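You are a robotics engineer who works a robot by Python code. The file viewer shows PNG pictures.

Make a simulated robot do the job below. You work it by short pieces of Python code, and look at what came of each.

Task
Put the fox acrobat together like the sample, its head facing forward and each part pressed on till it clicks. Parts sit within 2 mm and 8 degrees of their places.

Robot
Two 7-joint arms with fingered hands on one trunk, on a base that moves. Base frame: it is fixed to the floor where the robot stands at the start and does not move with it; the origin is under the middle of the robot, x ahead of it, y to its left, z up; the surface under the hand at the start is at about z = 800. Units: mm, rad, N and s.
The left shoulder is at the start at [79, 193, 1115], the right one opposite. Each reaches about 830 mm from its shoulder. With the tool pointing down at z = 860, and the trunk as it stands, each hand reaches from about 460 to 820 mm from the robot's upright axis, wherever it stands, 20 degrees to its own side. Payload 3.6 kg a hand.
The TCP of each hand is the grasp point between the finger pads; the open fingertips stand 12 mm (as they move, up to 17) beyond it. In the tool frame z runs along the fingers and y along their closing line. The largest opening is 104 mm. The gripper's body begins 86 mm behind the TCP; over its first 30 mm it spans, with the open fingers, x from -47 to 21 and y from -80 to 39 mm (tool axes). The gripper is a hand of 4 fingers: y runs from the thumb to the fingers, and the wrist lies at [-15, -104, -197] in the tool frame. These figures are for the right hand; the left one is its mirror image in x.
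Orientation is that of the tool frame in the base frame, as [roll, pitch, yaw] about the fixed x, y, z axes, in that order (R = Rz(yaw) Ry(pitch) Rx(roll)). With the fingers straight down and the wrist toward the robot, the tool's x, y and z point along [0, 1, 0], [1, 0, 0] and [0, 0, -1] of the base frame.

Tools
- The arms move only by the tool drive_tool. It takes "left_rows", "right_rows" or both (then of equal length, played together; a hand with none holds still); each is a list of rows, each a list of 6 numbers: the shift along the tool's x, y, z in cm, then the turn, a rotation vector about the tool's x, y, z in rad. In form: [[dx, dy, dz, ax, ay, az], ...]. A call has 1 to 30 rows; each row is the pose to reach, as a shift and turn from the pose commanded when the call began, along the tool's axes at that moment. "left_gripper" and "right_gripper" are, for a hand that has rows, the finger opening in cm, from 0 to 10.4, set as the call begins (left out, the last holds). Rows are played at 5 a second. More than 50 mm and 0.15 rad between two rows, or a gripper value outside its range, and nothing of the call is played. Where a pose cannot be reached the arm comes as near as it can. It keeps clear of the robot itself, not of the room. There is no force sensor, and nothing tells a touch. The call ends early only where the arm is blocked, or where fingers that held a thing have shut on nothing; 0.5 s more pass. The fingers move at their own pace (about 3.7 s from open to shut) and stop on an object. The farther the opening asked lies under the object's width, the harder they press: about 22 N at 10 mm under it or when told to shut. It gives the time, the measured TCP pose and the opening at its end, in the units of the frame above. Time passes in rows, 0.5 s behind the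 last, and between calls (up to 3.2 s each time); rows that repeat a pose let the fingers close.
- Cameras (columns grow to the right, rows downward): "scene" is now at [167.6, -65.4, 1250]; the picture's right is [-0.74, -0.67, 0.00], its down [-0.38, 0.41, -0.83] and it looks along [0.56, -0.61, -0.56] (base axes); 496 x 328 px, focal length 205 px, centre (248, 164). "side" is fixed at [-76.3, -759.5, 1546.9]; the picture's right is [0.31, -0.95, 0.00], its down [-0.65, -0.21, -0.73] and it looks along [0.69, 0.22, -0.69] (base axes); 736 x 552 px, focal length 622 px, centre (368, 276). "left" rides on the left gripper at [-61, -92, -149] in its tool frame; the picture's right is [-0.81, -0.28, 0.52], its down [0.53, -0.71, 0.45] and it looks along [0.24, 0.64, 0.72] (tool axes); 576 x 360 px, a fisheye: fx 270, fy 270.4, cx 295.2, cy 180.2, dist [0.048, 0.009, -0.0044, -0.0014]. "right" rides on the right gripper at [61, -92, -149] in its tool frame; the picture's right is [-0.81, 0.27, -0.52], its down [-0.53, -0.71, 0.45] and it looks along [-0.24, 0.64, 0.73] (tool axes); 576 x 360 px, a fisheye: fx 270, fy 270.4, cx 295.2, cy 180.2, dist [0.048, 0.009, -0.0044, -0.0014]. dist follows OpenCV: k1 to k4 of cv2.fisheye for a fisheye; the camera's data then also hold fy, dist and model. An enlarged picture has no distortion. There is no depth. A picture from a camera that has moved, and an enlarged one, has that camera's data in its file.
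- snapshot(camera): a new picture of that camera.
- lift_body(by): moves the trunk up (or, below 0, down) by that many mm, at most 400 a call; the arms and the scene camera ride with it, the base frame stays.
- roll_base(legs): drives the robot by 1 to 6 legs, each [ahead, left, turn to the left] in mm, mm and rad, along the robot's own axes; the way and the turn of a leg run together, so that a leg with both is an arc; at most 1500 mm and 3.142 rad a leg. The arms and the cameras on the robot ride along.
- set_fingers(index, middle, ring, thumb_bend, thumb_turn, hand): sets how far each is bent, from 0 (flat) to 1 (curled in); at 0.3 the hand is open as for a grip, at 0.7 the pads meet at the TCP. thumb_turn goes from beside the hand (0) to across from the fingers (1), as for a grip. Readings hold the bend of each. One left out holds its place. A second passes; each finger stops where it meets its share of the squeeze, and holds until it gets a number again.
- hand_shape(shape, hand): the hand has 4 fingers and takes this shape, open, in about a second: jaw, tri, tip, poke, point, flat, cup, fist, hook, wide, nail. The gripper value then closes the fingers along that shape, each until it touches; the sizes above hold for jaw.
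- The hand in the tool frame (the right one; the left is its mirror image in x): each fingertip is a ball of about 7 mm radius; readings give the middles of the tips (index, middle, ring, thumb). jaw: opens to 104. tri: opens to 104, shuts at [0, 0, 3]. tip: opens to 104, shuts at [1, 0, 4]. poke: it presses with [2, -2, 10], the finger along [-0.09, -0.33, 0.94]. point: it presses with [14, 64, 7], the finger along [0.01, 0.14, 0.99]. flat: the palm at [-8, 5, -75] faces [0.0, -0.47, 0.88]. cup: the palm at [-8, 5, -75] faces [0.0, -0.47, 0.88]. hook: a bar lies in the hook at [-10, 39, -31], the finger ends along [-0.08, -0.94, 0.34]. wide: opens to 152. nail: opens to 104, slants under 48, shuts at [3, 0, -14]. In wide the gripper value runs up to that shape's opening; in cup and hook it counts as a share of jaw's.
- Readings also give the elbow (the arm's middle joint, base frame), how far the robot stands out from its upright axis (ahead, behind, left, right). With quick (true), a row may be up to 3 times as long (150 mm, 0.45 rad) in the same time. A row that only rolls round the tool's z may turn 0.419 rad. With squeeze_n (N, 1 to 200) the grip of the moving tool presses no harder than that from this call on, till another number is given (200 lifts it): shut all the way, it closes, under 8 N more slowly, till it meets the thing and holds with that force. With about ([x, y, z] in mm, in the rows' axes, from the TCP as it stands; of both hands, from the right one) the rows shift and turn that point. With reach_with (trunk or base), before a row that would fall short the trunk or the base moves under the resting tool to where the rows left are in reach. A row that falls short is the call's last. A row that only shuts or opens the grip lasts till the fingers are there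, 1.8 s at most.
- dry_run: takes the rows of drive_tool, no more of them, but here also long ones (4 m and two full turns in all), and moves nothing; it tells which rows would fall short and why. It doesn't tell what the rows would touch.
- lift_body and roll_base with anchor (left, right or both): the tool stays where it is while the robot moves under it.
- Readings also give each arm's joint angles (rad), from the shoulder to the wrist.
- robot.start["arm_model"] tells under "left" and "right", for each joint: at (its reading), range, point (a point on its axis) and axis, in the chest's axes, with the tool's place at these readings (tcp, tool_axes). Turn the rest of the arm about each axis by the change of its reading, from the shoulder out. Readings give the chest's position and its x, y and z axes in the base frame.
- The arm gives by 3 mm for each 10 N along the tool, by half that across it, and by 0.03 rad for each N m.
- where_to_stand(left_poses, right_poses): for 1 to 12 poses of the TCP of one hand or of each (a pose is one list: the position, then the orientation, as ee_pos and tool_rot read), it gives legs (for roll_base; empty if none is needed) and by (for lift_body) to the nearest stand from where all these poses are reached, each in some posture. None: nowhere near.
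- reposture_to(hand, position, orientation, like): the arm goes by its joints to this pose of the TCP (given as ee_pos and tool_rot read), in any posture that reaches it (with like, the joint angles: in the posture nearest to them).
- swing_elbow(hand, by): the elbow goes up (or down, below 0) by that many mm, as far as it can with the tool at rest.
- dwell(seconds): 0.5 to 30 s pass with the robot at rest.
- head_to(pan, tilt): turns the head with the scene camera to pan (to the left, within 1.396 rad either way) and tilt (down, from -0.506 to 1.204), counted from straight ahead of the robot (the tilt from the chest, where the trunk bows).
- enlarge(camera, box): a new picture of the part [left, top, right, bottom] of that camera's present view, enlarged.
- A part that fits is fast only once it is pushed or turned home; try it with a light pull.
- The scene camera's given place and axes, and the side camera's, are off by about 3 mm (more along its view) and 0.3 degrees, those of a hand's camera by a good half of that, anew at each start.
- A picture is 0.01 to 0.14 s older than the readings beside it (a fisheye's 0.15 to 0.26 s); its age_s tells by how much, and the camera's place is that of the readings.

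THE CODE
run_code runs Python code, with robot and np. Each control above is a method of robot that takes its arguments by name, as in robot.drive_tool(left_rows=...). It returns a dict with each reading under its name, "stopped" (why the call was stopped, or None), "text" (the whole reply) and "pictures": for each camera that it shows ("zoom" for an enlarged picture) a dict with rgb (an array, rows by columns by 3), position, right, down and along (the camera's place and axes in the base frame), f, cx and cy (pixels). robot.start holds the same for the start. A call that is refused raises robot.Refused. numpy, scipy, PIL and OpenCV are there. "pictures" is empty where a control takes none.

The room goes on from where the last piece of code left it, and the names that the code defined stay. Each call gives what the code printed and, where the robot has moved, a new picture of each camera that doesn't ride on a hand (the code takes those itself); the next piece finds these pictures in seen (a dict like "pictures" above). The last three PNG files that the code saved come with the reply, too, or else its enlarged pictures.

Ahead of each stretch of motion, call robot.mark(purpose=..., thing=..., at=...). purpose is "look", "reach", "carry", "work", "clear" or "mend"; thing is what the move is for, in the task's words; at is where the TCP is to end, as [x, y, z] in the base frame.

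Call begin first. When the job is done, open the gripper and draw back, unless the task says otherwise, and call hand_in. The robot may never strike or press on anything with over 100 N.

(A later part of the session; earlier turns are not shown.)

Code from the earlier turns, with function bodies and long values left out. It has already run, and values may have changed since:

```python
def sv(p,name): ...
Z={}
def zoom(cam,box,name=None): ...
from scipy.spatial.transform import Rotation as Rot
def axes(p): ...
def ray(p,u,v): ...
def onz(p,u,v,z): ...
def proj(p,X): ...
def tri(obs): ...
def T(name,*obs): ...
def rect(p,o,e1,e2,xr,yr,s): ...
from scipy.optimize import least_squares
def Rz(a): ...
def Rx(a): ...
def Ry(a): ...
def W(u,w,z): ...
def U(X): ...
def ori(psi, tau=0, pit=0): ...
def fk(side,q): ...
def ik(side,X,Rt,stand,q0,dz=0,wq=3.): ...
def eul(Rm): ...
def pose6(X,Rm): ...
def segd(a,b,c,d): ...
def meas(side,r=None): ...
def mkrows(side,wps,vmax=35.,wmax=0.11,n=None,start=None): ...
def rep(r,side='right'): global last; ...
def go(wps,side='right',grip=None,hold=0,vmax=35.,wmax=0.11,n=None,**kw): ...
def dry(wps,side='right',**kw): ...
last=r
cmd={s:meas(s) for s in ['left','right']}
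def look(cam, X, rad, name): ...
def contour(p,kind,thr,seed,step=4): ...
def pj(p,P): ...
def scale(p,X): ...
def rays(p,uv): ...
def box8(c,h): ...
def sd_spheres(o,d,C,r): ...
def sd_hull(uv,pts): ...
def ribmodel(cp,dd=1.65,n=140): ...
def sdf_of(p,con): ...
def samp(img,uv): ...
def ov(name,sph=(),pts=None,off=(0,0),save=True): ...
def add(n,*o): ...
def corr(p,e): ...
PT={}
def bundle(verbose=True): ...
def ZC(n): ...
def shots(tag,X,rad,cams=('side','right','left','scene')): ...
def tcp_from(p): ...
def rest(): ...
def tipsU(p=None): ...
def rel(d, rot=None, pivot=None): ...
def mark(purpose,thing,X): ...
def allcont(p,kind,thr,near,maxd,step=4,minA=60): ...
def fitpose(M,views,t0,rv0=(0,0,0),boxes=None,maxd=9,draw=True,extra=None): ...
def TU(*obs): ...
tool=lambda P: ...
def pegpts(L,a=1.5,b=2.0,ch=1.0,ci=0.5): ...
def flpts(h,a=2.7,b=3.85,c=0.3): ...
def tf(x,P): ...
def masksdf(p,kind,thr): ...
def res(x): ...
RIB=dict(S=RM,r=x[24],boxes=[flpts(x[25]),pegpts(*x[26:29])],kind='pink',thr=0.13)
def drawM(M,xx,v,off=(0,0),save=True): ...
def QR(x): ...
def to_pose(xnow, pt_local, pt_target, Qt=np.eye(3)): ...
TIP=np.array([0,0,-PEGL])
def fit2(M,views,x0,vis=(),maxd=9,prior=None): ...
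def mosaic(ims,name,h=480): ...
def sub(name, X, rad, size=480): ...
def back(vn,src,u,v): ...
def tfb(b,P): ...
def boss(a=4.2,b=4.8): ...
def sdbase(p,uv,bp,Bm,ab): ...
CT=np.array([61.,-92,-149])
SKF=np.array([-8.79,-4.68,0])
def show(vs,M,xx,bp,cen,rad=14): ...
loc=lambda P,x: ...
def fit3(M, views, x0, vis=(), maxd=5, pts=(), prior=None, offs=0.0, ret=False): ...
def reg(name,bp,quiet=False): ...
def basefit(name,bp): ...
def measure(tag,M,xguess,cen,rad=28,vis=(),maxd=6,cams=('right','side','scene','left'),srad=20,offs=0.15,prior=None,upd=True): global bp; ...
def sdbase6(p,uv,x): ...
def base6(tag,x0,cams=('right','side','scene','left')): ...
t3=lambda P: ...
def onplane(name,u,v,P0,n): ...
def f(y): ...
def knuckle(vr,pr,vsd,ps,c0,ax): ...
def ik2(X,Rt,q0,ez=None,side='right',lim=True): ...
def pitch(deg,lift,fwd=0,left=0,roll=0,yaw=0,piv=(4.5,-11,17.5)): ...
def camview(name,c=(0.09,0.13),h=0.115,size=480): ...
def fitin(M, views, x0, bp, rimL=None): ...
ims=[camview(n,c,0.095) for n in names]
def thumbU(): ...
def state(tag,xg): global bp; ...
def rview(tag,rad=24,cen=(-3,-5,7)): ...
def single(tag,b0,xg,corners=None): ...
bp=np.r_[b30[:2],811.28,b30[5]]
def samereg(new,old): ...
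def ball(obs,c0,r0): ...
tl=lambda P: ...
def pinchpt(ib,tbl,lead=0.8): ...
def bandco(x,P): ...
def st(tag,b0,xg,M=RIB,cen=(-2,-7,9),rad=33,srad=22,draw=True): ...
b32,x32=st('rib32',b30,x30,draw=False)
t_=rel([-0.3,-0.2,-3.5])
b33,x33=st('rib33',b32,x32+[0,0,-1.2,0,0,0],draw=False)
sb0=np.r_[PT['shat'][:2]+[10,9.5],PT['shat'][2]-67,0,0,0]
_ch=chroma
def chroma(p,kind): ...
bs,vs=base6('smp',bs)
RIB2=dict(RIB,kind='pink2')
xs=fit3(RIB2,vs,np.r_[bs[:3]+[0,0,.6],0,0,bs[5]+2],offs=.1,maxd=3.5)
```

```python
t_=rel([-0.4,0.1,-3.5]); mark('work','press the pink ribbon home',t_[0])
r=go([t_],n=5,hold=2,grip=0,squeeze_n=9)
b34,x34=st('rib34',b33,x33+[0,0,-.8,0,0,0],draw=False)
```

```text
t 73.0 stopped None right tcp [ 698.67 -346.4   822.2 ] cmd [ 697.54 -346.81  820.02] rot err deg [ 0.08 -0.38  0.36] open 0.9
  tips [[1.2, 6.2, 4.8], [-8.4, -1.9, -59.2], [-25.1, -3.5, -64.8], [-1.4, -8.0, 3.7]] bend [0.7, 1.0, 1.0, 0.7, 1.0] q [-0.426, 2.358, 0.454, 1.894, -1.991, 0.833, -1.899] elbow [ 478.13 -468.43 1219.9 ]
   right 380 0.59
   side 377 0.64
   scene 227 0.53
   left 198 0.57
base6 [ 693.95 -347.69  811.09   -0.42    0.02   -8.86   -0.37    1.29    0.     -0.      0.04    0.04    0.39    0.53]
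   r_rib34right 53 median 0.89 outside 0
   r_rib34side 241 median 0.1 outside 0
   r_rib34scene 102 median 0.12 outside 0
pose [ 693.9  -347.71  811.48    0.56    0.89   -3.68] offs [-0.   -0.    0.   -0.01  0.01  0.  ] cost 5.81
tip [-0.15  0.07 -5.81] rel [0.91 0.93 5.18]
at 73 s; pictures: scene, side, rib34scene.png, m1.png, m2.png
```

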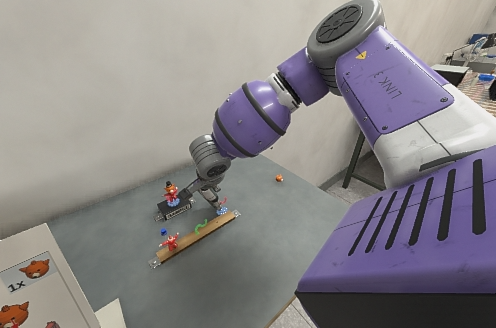

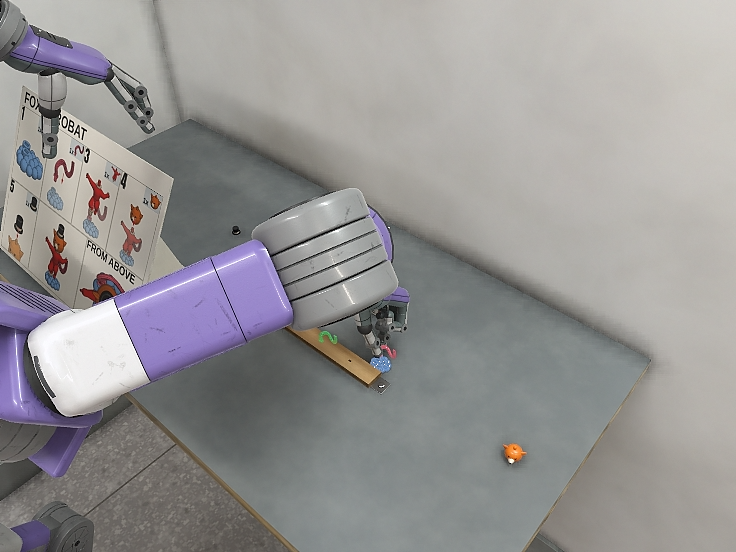

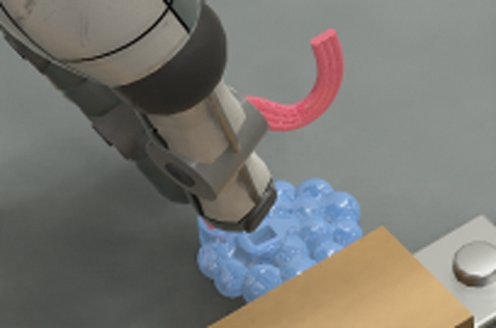

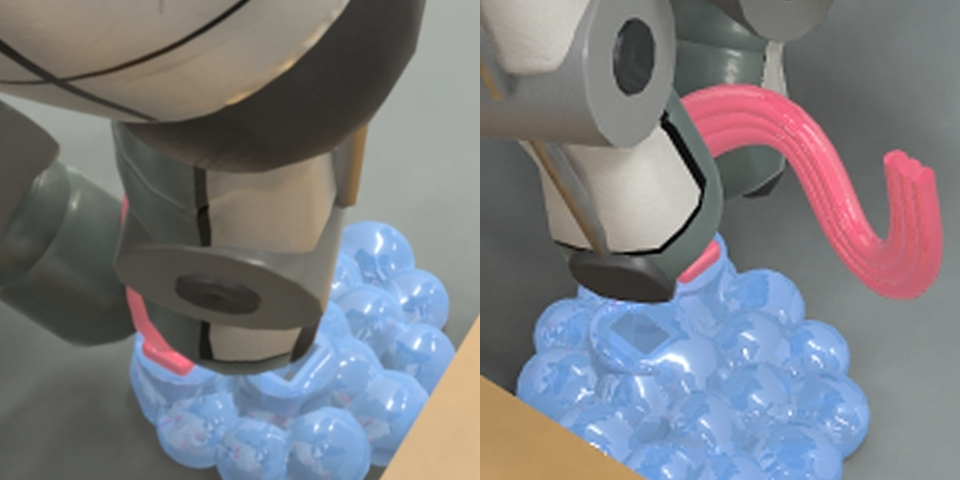

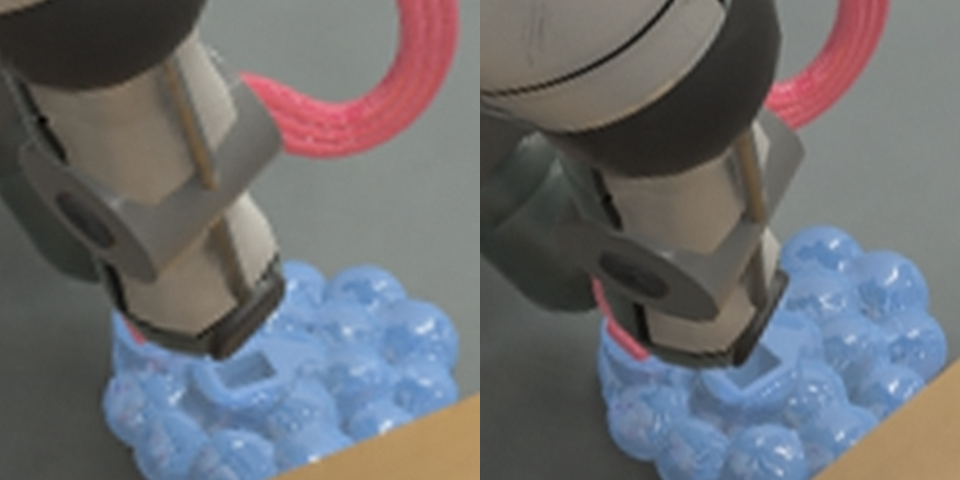

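```python
t_=rel([1.5,0,6.5]); mark('work','light pull on the pink ribbon',t_[0])
r=go([rel([0.5,0,3.2]),t_],n=6,hold=2,grip=0,squeeze_n=5)
b35,x35=st('rib35',b34+[1,0,3,0,0,0],x34+[1,0,3,0,0,0],draw=False)
```

```text
t 74.7 stopped None right tcp [ 699.29 -345.28  826.6 ] cmd [ 699.04 -346.81  826.52] rot err deg [ 0.07 -0.16  0.36] open 0.0
  tips [[1.2, 6.2, 4.8], [-8.1, -1.2, -58.6], [-25.1, -3.5, -64.8], [1.0, -8.2, 3.0]] bend [0.69, 1.0, 1.0, 0.69, 1.0] q [-0.412, 2.354, 0.45, 1.897, -1.977, 0.834, -1.913] elbow [ 477.41 -469.05 1223.8 ]
   right 380 0.6
   side 380 0.67
   scene 231 0.54
   left 197 0.6
base6 [ 694.13 -347.8   813.09    0.43   -0.48  -11.32   -0.49    1.43    0.     -0.      0.04    0.06    0.32    0.22]
   r_rib35right 57 median 0.98 outside 0
   r_rib35side 242 median 0.09 outside 0
   r_rib35scene 105 median 0.13 outside 0
pose [ 694.19 -347.86  813.45    1.42    0.16   -6.28] offs [-0.   -0.    0.01 -0.02  0.01  0.01] cost 6.11
tip [-0.01  0.05 -5.85] rel [0.94 0.75 5.04]
at 75 s; pictures: scene, side, rib35scene.png, m1.png, m2.png
```

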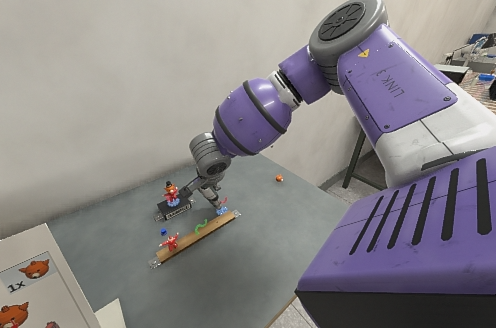

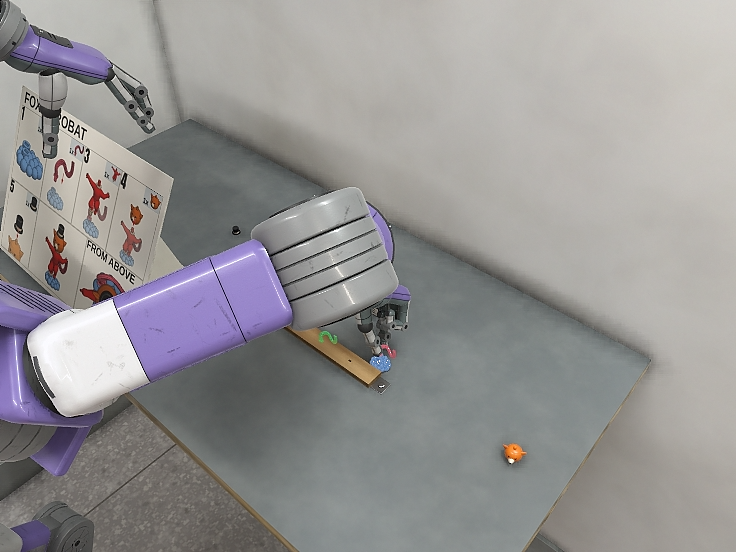

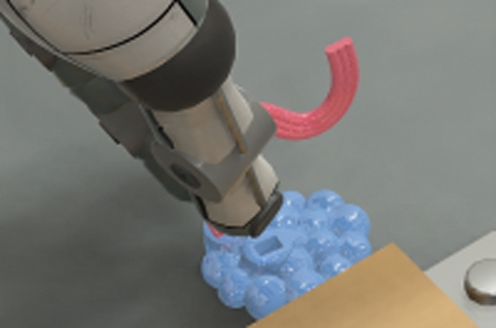

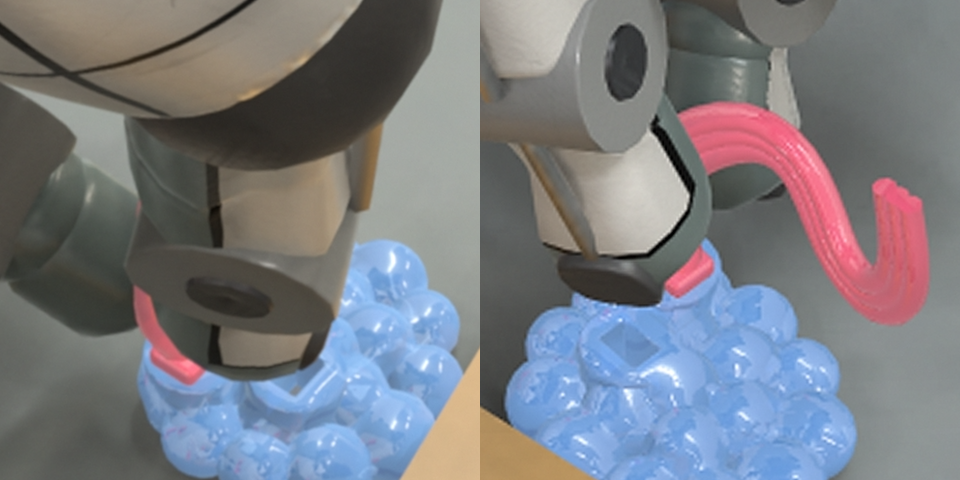

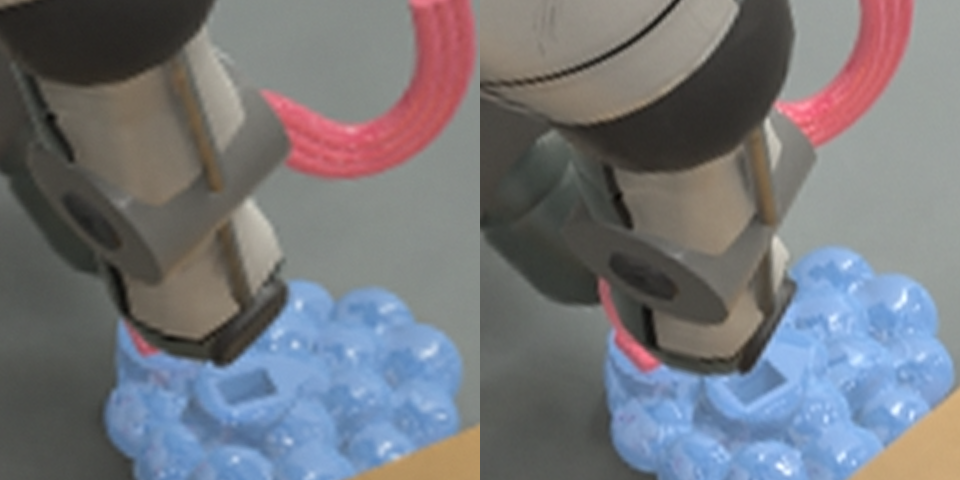

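```python
home=np.array([773.3,-425.9,811.2])
d=home-b35[:3]
w_=[rel(d*[.3,.3,0]+[0,0,2],[0,0,3],b35[:3]),rel(d*[.97,.97,0]+[0,0,1.5],[0,0,11],b35[:3]),rel(d+[0,0,-0.3],[0,0,11],b35[:3])]
mark('carry','cloud base with ribbon back to its spot',w_[-1][0])
r=go(w_,vmax=16,hold=2)
b36,x36=st('rib36',np.r_[home,0,0,0],np.r_[home+[0,0,.4],1,1,5],draw=False)
```

```text
t 78.4 stopped None right tcp [ 777.48 -423.32  824.  ] cmd [ 777.57 -424.04  824.32] rot err deg [ 0.07 -0.5   0.11] open 0.7
  tips [[1.2, 6.2, 4.8], [-8.0, -2.7, -57.2], [-24.9, -5.4, -64.5], [0.9, -8.7, 2.4]] bend [0.69, 1.0, 1.0, 0.69, 1.0] q [-0.518, 2.314, 0.457, 1.478, -1.632, 0.593, -2.623] elbow [ 480.59 -475.64 1198.3 ]
   right 398 0.69
   side 390 0.86
   scene 208 0.77
   left 185 0.76
base6 [ 773.01 -424.29  811.93    1.02    0.     -0.29   -2.15    1.26    0.     -0.      0.02   -0.01    0.21    0.78]
   r_rib36right 61 median 0.69 outside 0
   r_rib36side 221 median 0.07 outside 0
   r_rib36scene 126 median 0.18 outside 0
pose [ 773.1  -424.4   812.25    1.81    0.87    4.86] offs [-0. -0.  0. -0.  0.  0.] cost 6.33
tip [-0.01 -0.02 -5.88] rel [0.79 0.91 5.14]
at 78 s; pictures: scene, side, rib36scene.png, m1.png, m2.png
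```

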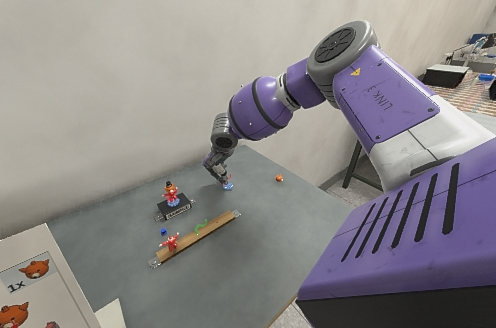

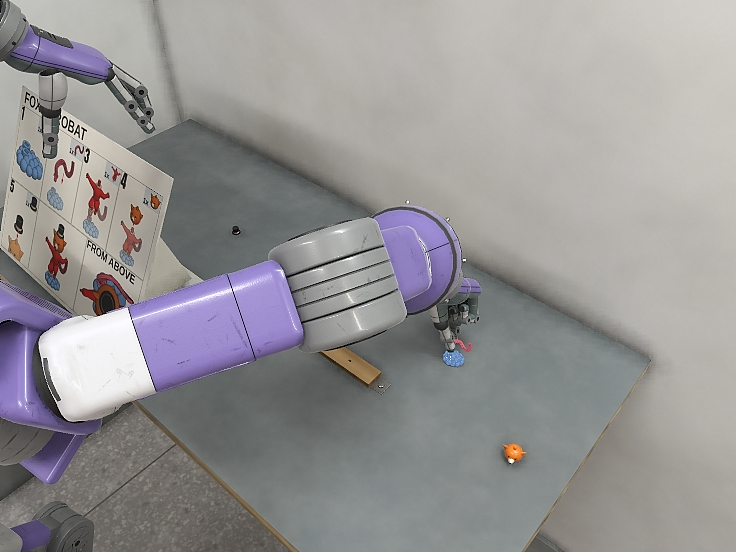

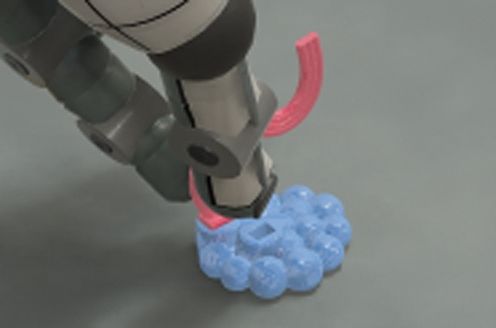

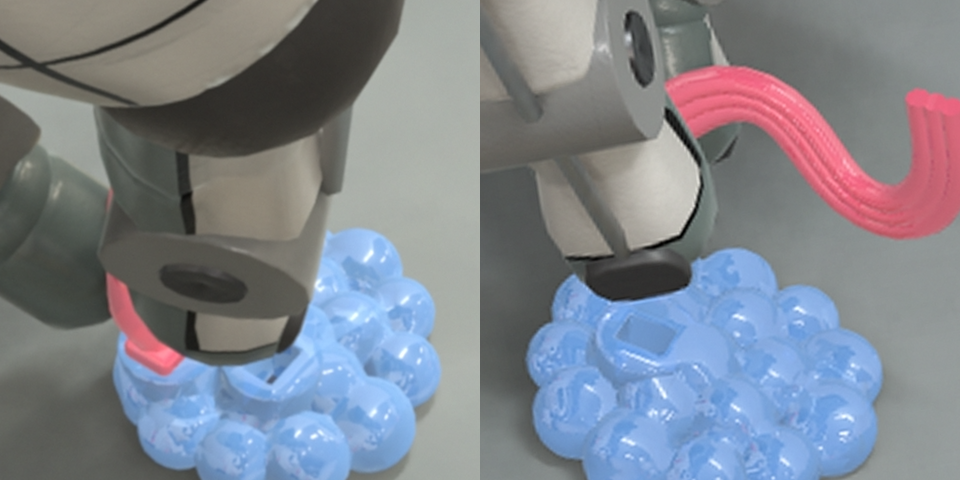

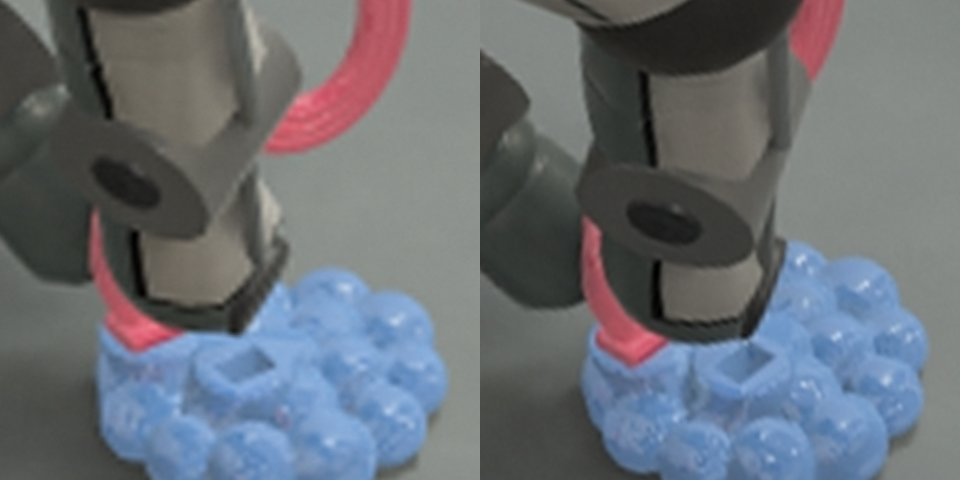

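```python
NK=PT['neck']; cenB=NK+[0,2,-21]
shots('bod',cenB,36,('right','scene','left'))
Z['c_bodside']=Z['c_body']; Z['c_bodr0']=Z['c_body_r']; Z['c_bods0']=Z['c_body_s']
ims=[Z[sub('c_bod'+c_,cenB,30,560)]['rgb'] for c_ in ['right','side','scene','left','r0','s0']]
mosaic(ims[:2],'m1.png',560); mosaic(ims[2:4],'m2.png',560); mosaic(ims[4:],'m3.png',560)
for c_ in ['right','side','scene','left','r0','s0']: print(c_,U(Z['v_c_bod'+c_]['along']))
```

```text
Traceback (most recent call last):
  File "code86", line 3, in <module>
    shots('bod',cenB,36,('right','scene','left'))
    ~~~~~^^^^^^^^^^^^^^^^^^^^^^^^^^^^^^^^^^^^^^^^
  File "code25", line 9, in shots
    look(c,X,rad,tag+c); SHOT[tag+c]=(c,'fix' if c=='side' else tag+c); Z['c_'+tag+c]=ZC(tag+c)
    ~~~~^^^^^^^^^^^^^^^
  File "code19", line 8, in look
    return zoom(cam,[int(round(b)) for b in box],name)
  File "code2", line 4, in zoom
    r=robot.enlarge(camera=cam,box=box); p=r['pictures']['zoom']
Refused: -37 is not a number from 0 to 576
at 78 s; pictures: none, as the robot has not moved
```

```python
shots('bod',cenB,36,('scene','left'))
Z['c_bodside']=Z['c_body']; Z['c_bodr0']=Z['c_body_r']; Z['c_bods0']=Z['c_body_s']
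BV=['side','scene','left','r0','s0']
ims=[Z[sub('c_bod'+c_,cenB,30,560)]['rgb'] for c_ in BV]
ims.append(Z[sub('r_smpright',bs[:3]+[-9.8,-7,22],30,560)]['rgb'])
mosaic(ims[:2],'m1.png',560); mosaic(ims[2:4],'m2.png',560); mosaic(ims[4:],'m3.png',560)
for c_ in BV: print(c_,U(Z['v_c_bod'+c_]['along']))
```

```text
side [ 0.44  0.54 -0.72]
scene [ 0.63 -0.09 -0.77]
left [ 0.45 -0.23 -0.86]
r0 [ 0.59 -0.03 -0.8 ]
s0 [ 0.72 -0.3  -0.63]
at 78 s; pictures: m1.png, m2.png, m3.png
```

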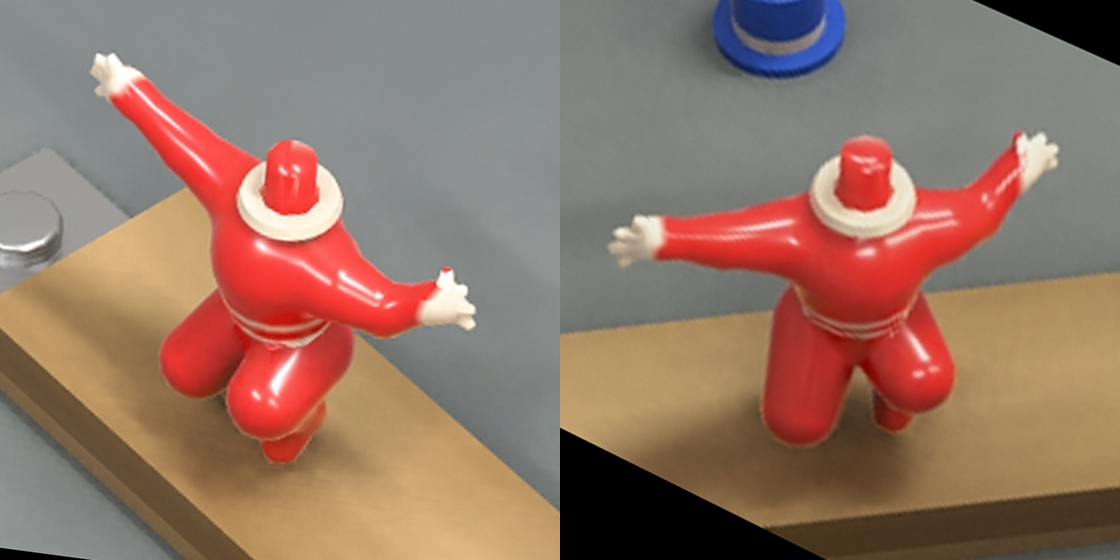

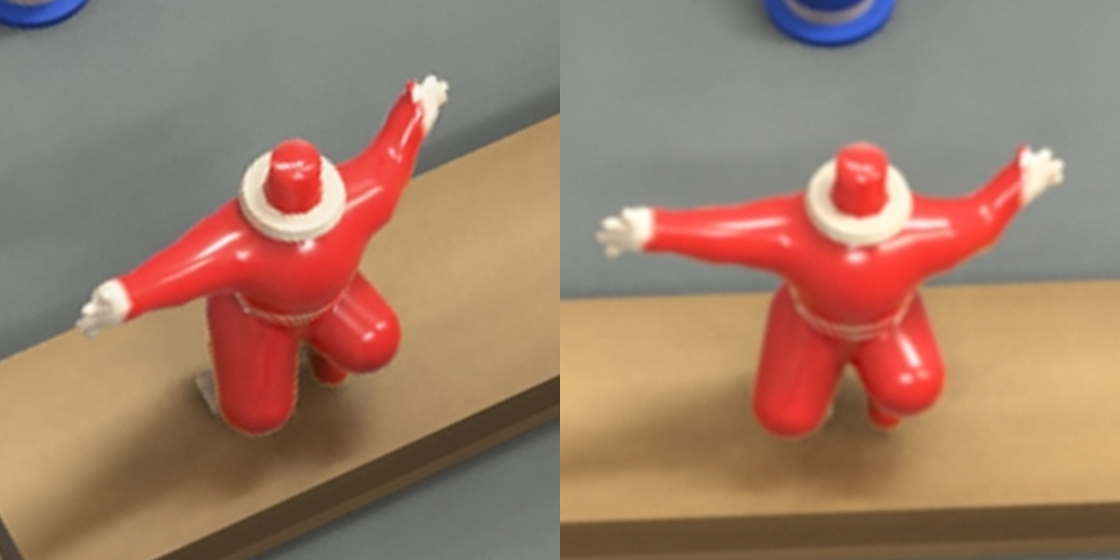

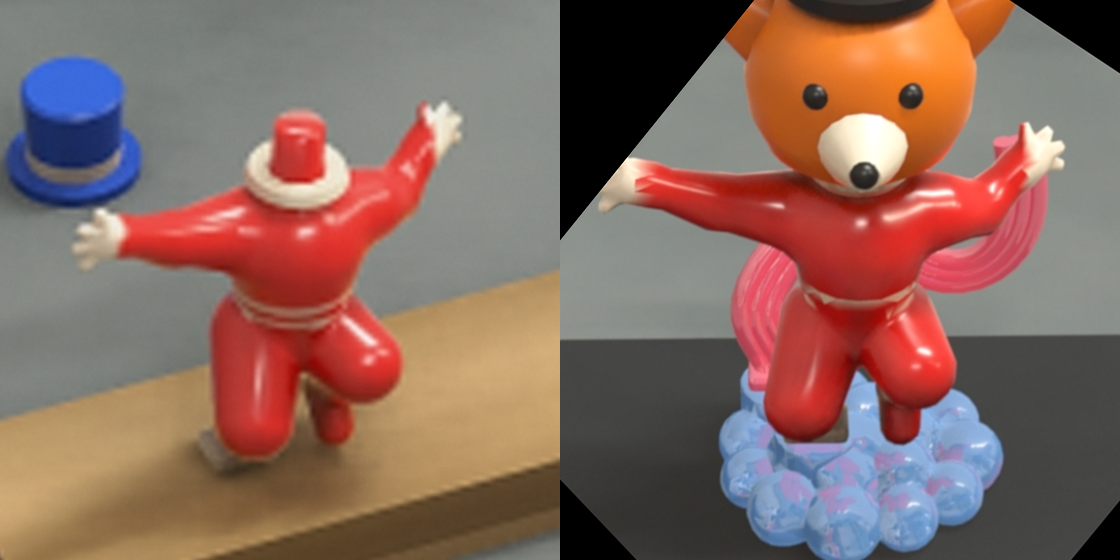

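```python
def multi(obs,ref,P0):
    # obs: view -> {name:(u,v)}; every view but ref gets a small picture shift
    names=sorted({n for o in obs.values() for n in o}); vv=list(obs)
    def f(y):
        P=y[:3*len(names)].reshape(-1,3)+P0; O=y[3*len(names):].reshape(-1,2); o=[]
        for i,v in enumerate(vv):
            k=[names.index(n) for n in obs[v]]; sc=scale(Z[v],P0)
            o.append(((pj(Z[v],P[k])-np.array(list(obs[v].values())))/sc-O[i]).ravel()); o.append(O[i]*ref.get(v,0.3))
        return np.concatenate(o)
    s=least_squares(f,np.zeros(3*len(names)+2*len(vv))); print('rms',np.std(s.fun).round(2),s.x[3*len(names):])
    return dict(zip(names,s.x[:3*len(names)].reshape(-1,3)+P0))
K=['neck','collar','Rh','Lh','Rk','Lk','foot']
ob={'side':[(292,153),(290,197),(113,75),(449,301),(197,361),(265,400),(281,445)],
'scene':[(306,153),(303,193),(77,239),(476,155),(238,408),(357,377),(331,412)],
'left':[(295,158),(293,192),(104,306),(429,98),(257,398),(363,336),(329,367)],
'r0':[(302,160),(299,200),(65,231),(481,170),(228,401),(348,378),(326,411)],
's0':[(300,123),(297,169),(99,238),(441,124),(253,421),(363,366),(336,427)]}
KR=multi({'v_c_bod'+k:dict(zip(K,v)) for k,v in ob.items()},{'v_c_bodside':10},cenB)
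K2=['Rk','Lk','foot','Lh','nose','eR','eL','Rh']
ob={'right':[(241,403),(359,370),(342,425),(481,148),(304,175),(255,96),(351,96)],
'side':[(101,312),(186,335),(203,386),(376,186),(87,134),(87,48),(157,86)],
'scene':[(213,367),(335,305),(311,372),(433,66),(293,139),(237,69),(327,57),(28,163)],
'left':[(251,376),(361,323),(326,378),(421,44),(345,173),(278,113),(362,85),(73,229)]}
o_={'v_r_smp'+k:dict(zip(K2,v)) for k,v in ob.items()}; o_['r_smpside']={'Rh':(234,179),'hat':(358,93),'earR':(291,108),'earL':(428,187)}
o_['c_samp_s']={'Rh':(168,161),'Lh':(291,123),'hat':(237,42),'earR':(188,89),'earL':(287,66),'nose':(259,139)}
KS=multi(o_,{'v_r_smpside':10,'r_smpside':10,'v_r_smpscene':2},bs[:3]+[-9,-9,25])
sf=np.r_[tf(bs,SKF),0,0,bs[5]]; print(sf)
KN={k:loc(v,sf) for k,v in KS.items()}
for k in KN: print(k,KN[k])
cm=['Rh','Lh','Rk','Lk','foot']
def rigid(A,B):
    A=np.array(A);B=np.array(B); Q,_=Rot.align_vectors(B-B.mean(0),A-A.mean(0)); x=np.r_[B.mean(0)-Q.apply(A.mean(0)),np.degrees(Q.as_rotvec())]; print('rigid',x,'res',np.linalg.norm(tf(x,A)-B,axis=1)); return x
xr=rigid([KN[k] for k in cm],[KR[k] for k in cm])
for k in KR: print(k,KR[k],loc(KR[k],xr))
```

```text
rms 0.11 [ 0.   -0.   -0.34 -0.09  0.58  1.24  0.03  0.01  0.16 -0.1 ]
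rms 0.27 [-0.01  0.19  0.   -0.   -0.01  0.11  0.25 -0.07  0.   -0.    0.44 -0.29]
[ 783.09 -251.14  835.18    0.      0.     -3.38]
Lh [  7.45 -24.22  34.34]
Lk [ -7.61 -11.42  15.32]
Rh [-6.1  19.27 38.34]
Rk [-7.22  0.97 10.07]
eL [-9.68 -9.92 50.42]
eR [-10.22  -0.89  50.5 ]
earL [  0.8  -20.56  57.32]
earR [-0.8  10.5  57.07]
foot [-3.27 -9.65  3.35]
hat [-0.08 -4.74 69.02]
nose [-15.34  -5.63  45.13]
rigid [ 656.48 -191.22  812.06    2.8    -0.7    -4.08] res [0.19 0.15 0.15 0.65 0.65]
Lh [ 661.58 -217.47  845.23] [  7.31 -24.16  34.32]
Lk [ 648.42 -202.77  826.39] [ -7.06 -11.37  14.98]
Rh [ 651.21 -173.6   851.15] [-6.1  19.1  38.26]
Rk [ 649.17 -190.1   822.  ] [-7.27  1.08  9.98]
collar [ 655.71 -197.98  849.14] [ 0.11 -4.97 37.37]
foot [ 652.11 -200.83  815.42] [-3.63 -9.72  3.88]
neck [ 655.78 -198.23  855.56] [ 0.26 -4.89 43.79]
at 78 s; pictures: none, as the robot has not moved
```

```python
KN={k:Rz(np.radians(sf[5]+0.4))@v for k,v in KN.items()}
xr=rigid([KN[k] for k in cm],[KR[k] for k in cm]); KB={k:loc(KR[k],xr) for k in KR}; print(KB)
OFF=np.array([-1.1,0.3,1.5])   # camera frame minus commanded frame
CH=np.array([-1.5,-4.9,31.5]); Gb=tf(xr,CH); Rb=ori(12,10,-2); PINB=np.array([0.3,-0.2,3.6])
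Xg=W(*(Gb-OFF))-Rb@PINB; print(Gb,'cam',U(Xg+Rb@CT),'wrist',U(Xg+Rb@[-15,-104,-197]))
mark('clear','pink ribbon',rel([0,0,30])[0])
r=go([rel([0,0,-0.3])],n=1,hold=1,grip=1.4)
w_=[rel([0,0,26]),(W(715,-310,888),ori(12,12,5)),(Xg+[0,0,30],Rb)]
tx=robot.dry_run(right_rows=mkrows('right',w_,vmax=30))['text']; print(tx); assert 'every row' in tx and last['right_opening']>8
mark('reach','red body',Xg)
r=go(w_,vmax=30,hold=2,grip=2.3)
shots('b1',Gb+[0,0,6],44)
ims=[Z[sub('c_b1'+c_,Gb+[0,0,6],40,640)]['rgb'] for c_ in ['right','scene','left','side']]
mosaic(ims[:2],'m1.png',640); mosaic(ims[2:],'m2.png',640)
```

```text
rigid [ 656.48 -191.22  812.06    2.78   -0.77   -1.1 ] res [0.19 0.15 0.15 0.65 0.65]
{'Lh': array([  6.05, -24.51,  34.32]), 'Lk': array([ -7.64, -10.99,  14.98]), 'Rh': array([-5.1 , 19.39, 38.26]), 'Rk': array([-7.2 ,  1.46,  9.98]), 'collar': array([-0.15, -4.97, 37.37]), 'foot': array([-4.13, -9.51,  3.88]), 'neck': array([ 0.01, -4.9 , 43.79])}
[ 654.44 -197.61  843.26] cam [ 543.1  -133.6   978.22] wrist [ 543.13 -201.59 1038.23]
t 80.3 stopped None right tcp [ 777.39 -423.36  824.  ] cmd [ 777.57 -424.04  824.02] rot err deg [ 0.07 -0.5   0.11] open 12.5
  tips [[0.6, 14.2, 3.7], [-8.8, -3.9, -49.3], [-25.4, -7.0, -56.3], [-0.2, -15.6, 2.7]] bend [0.63, 0.94, 0.95, 0.65, 1.0] q [-0.517, 2.314, 0.457, 1.478, -1.632, 0.593, -2.621] elbow [ 480.59 -475.64 1198.3 ]
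every row is in reach
right fingertips at the last pose, as now bent (base frame): [[542.0, -436.0, 872.0], [523.0, -432.0, 924.0], [517.0, -446.0, 934.0], [514.0, -430.0, 872.0]]
t 85.1 stopped None right tcp [ 655.05 -195.8   875.2 ] cmd [ 655.55 -197.57  875.37] rot err deg [0.14 0.02 0.42] open 20.7
  tips [[0.0, 17.0, 4.5], [-8.3, -3.7, -47.3], [-25.4, -7.0, -56.3], [-0.6, -19.3, 3.1]] bend [0.6, 0.93, 0.95, 0.62, 1.0] q [-0.545, 2.386, 0.843, 2.255, -2.32, 1.147, -1.543] elbow [ 492.85 -452.01 1207.2 ]
at 85 s; pictures: scene, side, b1scene.png, m1.png, m2.png
```

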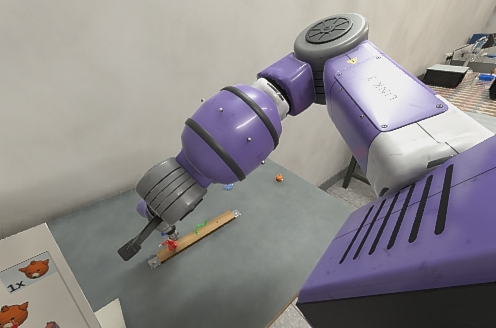

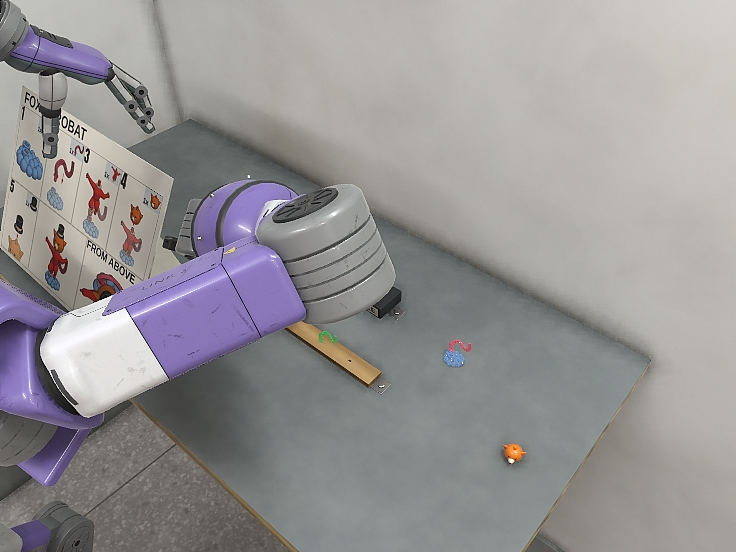

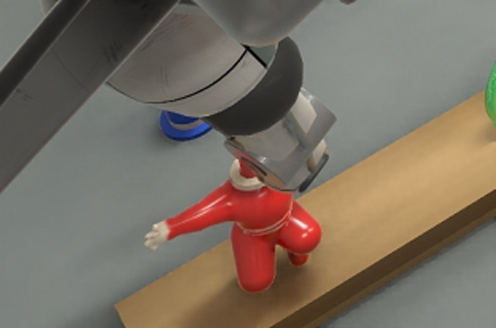

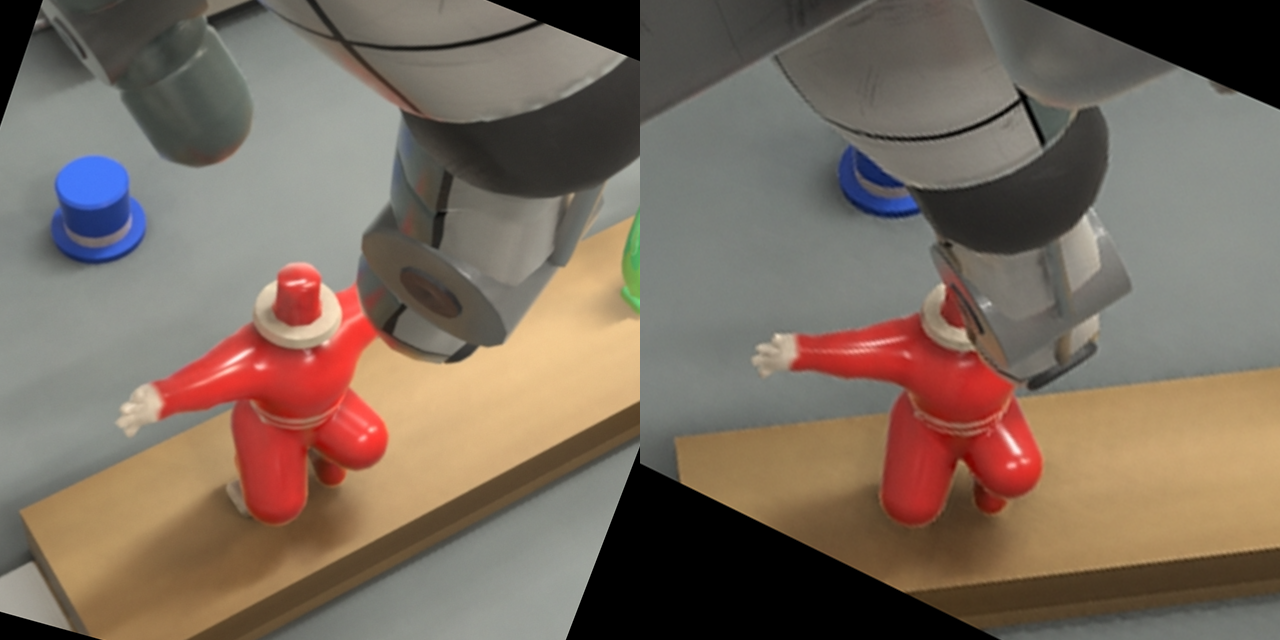

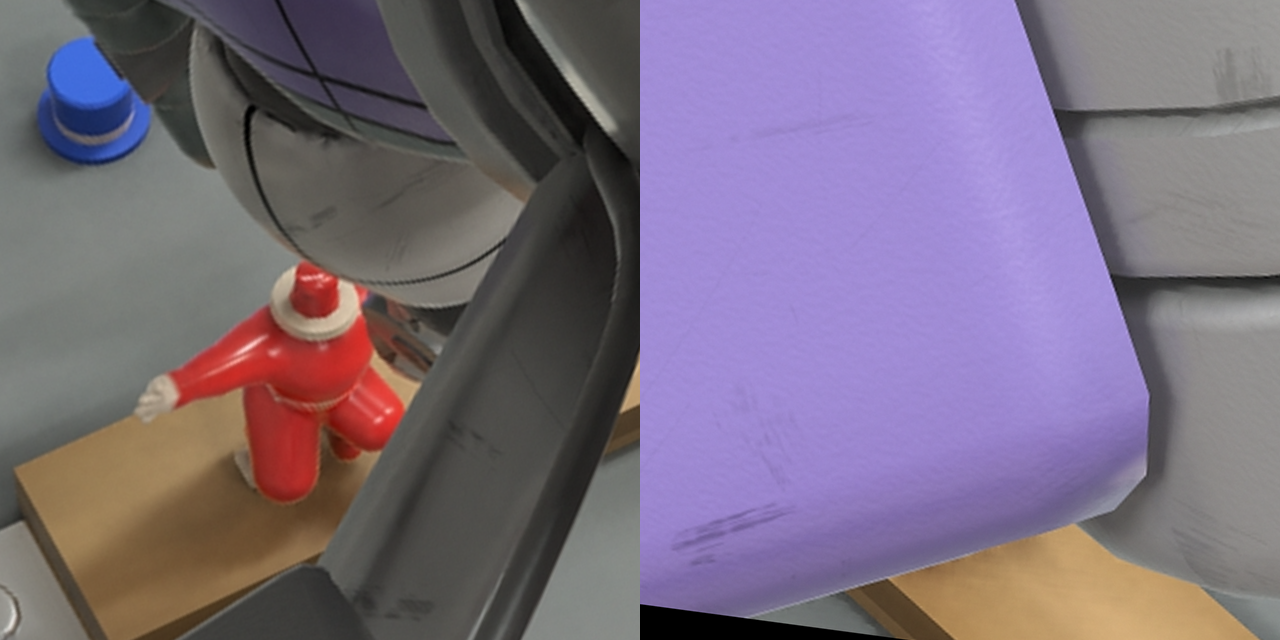

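```python
def shiftreg(v,pts):
    P=np.array([p for p,_ in pts]); uv=np.array([q for _,q in pts]); p=Z[v]; sc=scale(p,P[0])
    def f(y):
        q=dict(p); q['position']=np.array(p['position'])+axes(p)@[y[0],y[1],0]; return (pj(q,P)-uv).ravel()/sc
    s=least_squares(f,[0,0]); q=dict(p); q['position']=np.array(p['position'])+axes(p)@[s.x[0],s.x[1],0]; Z[v+'k']=q; print(v,s.x,np.std(s.fun).round(2)); return v+'k'
vr=shiftreg('v_c_b1right',[(KR['neck'],(300,277)),(KR['collar'],(298,312)),(KR['Rh'],(141,407)),(KR['Rk'],(274,493)),(KR['Lk'],(355,437)),(KR['foot'],(330,471))])
vsc=shiftreg('v_c_b1scene',[(KR['Rh'],(136,354)),(KR['Rk'],(273,496)),(KR['Lk'],(371,467)),(KR['foot'],(351,499))])
Xc,Rc=cmd['right']; ft=np.array(last['right_fingertips'])
ip=[(243,85),(252,112),(248,138),(232,158),(205,167),(180,164),(162,154)]; tpx=[(358,290),(366,318),(386,345),(410,358),(440,363)]
def f(y):
    I=U(Xc+Rc@(ft[0]+y[3:6]))+y[:3]; Tb=U(Xc+Rc@(ft[3]+y[6:9]))+y[:3]; o,d=rays(Z[vr],ip); o2,d2=rays(Z[vr],tpx)
    nail=Tb+U(Rc@[-1.73,-6.0,4.9])
    return np.r_[sd_spheres(o,d,I[None],6.93)/.15,sd_spheres(o2,d2,Tb[None],7.92)/.2,(pj(Z[vsc],nail)-[424,367])/scale(Z[vsc],nail)/.3,(y[:3]-OFF)/1.2,y[3:]/.5]
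s=least_squares(f,np.r_[OFF,np.zeros(6)]); y=s.x; print(y,np.std(s.fun))
I=U(Xc+Rc@(ft[0]+y[3:6]))+y[:3]; Tb=U(Xc+Rc@(ft[3]+y[6:9]))+y[:3]; pp=pinchpt(I,Tb,0.3)-[0,0,.3]; print(I,Tb,pp,Gb,Gb-pp)
```

```text
v_c_b1right [2.47 0.3 ] 0.16
v_c_b1scene [-0.54 -0.19] 0.05
[-1.94  0.9   1.45  0.21  0.93 -0.15 -0.08 -1.05  0.13] 1.4280341149232696
[ 671.39 -193.45  873.12] [ 634.07 -202.08  873.04] [ 653.51 -197.58  873.08] [ 654.44 -197.61  843.26] [  0.93  -0.02 -29.82]
at 85 s; pictures: none, as the robot has not moved
```

```python
dmove=Gb-pp; t_=rel(dmove); mark('reach','red body',t_[0])
r=go([t_],vmax=10,hold=1)
r=go([rel([0,0,0])],n=1,hold=4,grip=0,squeeze_n=7.5)
shots('b2',Gb+[0,0,-10],40,('right','scene','left'))
ims=[ov(sub('c_b2'+c_,Gb+[0,0,-10],32,640),pts=np.array(list(KR.values())),save=False) for c_ in ['right','scene']]
mosaic(ims,'m1.png',640)
```

```text
t 86.4 stopped None right tcp [ 654.99 -197.23  845.3 ] cmd [ 656.48 -197.59  845.55] rot err deg [0.14 0.02 0.42] open 20.7
  tips [[0.0, 17.0, 4.5], [-8.3, -3.7, -47.3], [-25.4, -7.0, -56.3], [-0.6, -19.3, 3.1]] bend [0.6, 0.93, 0.95, 0.62, 1.0] q [-0.62, 2.405, 0.813, 2.229, -2.414, 1.133, -1.485] elbow [ 504.6  -447.44 1190.3 ]
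t 88.3 stopped None right tcp [ 655.03 -197.33  845.5 ] cmd [ 656.48 -197.59  845.55] rot err deg [0.14 0.02 0.42] open 6.3
  tips [[0.8, 10.3, 4.4], [-8.5, -3.2, -55.5], [-24.2, -5.8, -64.0], [0.7, -13.3, 3.3]] bend [0.65, 0.99, 1.0, 0.66, 1.0] q [-0.618, 2.405, 0.813, 2.231, -2.414, 1.134, -1.485] elbow [ 504.6  -447.44 1190.3 ]
at 88 s; pictures: scene, side, b2scene.png, b2left.png, m1.png
```

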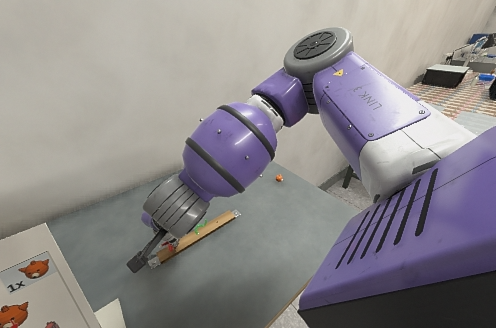

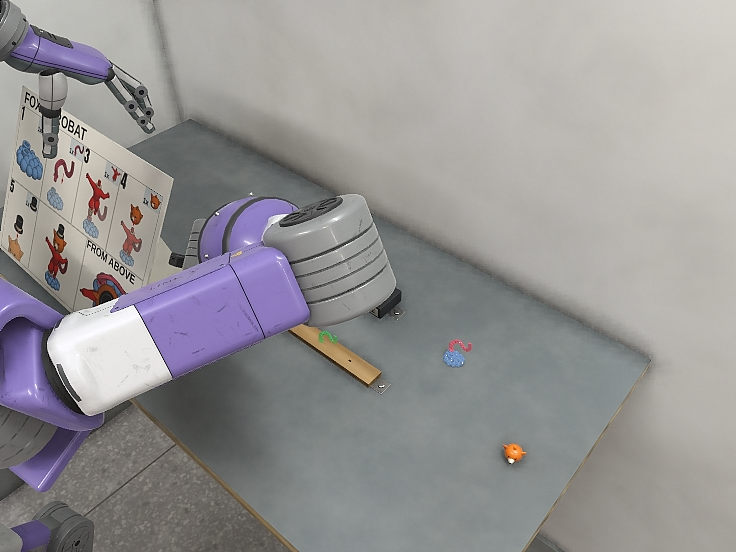

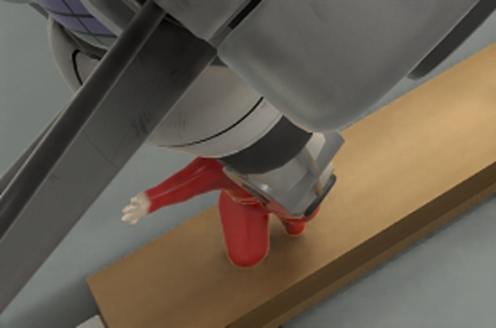

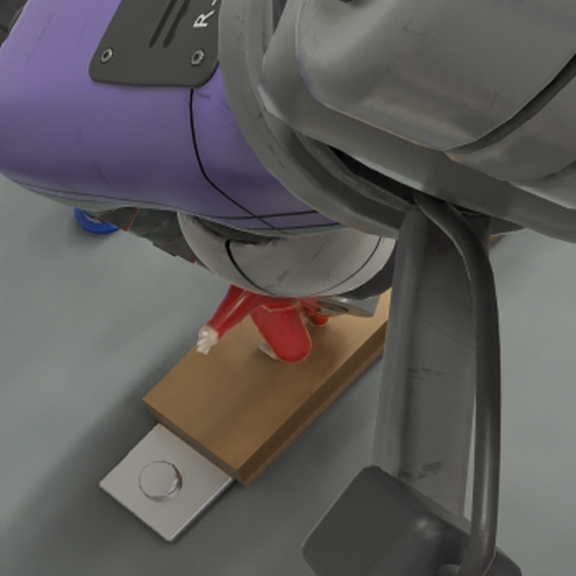

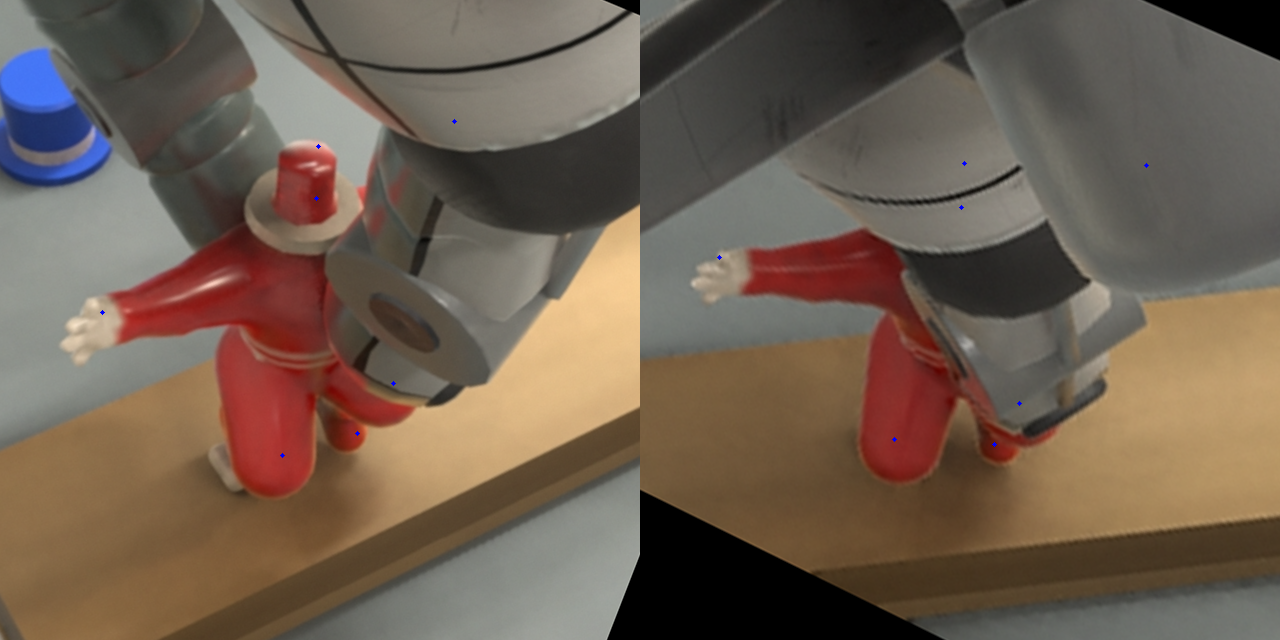

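```python
shots('bs1',home+[-8,-9,0],30,('side',)); bp=basefit('bs1side',np.r_[773,-424.3,811.28,0]); print(bp)
SF=tfb(bp,SKF); d=SF+[-1.0,0,20]-xr[:3]
mark('carry','red body',rel(d-[0,0,20])[0])
r=go([rel([0.4,0,13])],vmax=5)
shots('b3',Gb+[0,0,-6],40,('right',)); sv(Z[sub('c_b3right',Gb+[0,0,-6],32,640)],'v.png')
ft=np.array(last['right_fingertips']); assert last['right_opening']>4 and abs(ft[0,0]-ft[3,0])<3
d=d-[0.4,0,13]; piv=xr[:3]+[0,0,13]
w_=[rel([14,-14,18]),rel(d*[.62,.66,0]+[0,0,22],[-2,1,0.5],piv),rel(d,[-2.8,1.5,1],piv)]
tx=robot.dry_run(right_rows=mkrows('right',w_,vmax=28))['text']; assert 'every row' in tx
r=go(w_,vmax=28,hold=2)
cen=SF+[0,-5,26]
shots('b4',cen,42); b4,vs=base6('b4',np.r_[bp[:3],0,0,bp[3]])
ims=[Z[sub(v,cen,34,680)]['rgb'] for v in vs]; mosaic(ims[:2],'m1.png',680); mosaic(ims[2:],'m2.png',680)
```

```text
base moved [-0.23 -0.42  1.16] score 377 454
[ 772.77 -424.72  811.28    1.16]
t 89.6 stopped None right tcp [ 655.63 -196.43  857.5 ] cmd [ 656.88 -197.59  858.55] rot err deg [0.14 0.02 0.42] open 6.2
  tips [[0.8, 10.3, 4.4], [-8.6, -3.1, -59.4], [-24.4, -4.8, -66.3], [0.7, -13.3, 3.3]] bend [0.65, 1.0, 1.0, 0.67, 1.0] q [-0.581, 2.402, 0.82, 2.239, -2.37, 1.133, -1.508] elbow [ 500.56 -445.55 1201.1 ]
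t 94.2 stopped None right tcp [ 765.77 -432.64  865.2 ] cmd [ 764.05 -434.3   864.99] rot err deg [ 0.24 -0.4   0.08] open 5.9
  tips [[0.8, 10.3, 4.4], [-8.6, -3.1, -59.4], [-24.4, -4.8, -66.3], [0.7, -13.3, 3.3]] bend [0.66, 1.0, 1.0, 0.67, 1.0] q [-0.394, 2.005, 0.565, 1.714, -2.002, 0.627, -2.47] elbow [ 415.34 -540.06 1179.1 ]
   right 302 0.69
   side 272 0.79
   scene 169 0.85
   left 193 0.78
base6 [ 772.73 -424.77  811.39    0.12   -0.45    1.16   -1.63    0.52    0.     -0.      0.03   -0.02    0.07    0.84]
at 94 s; pictures: scene, side, b4scene.png, m1.png, m2.png
```

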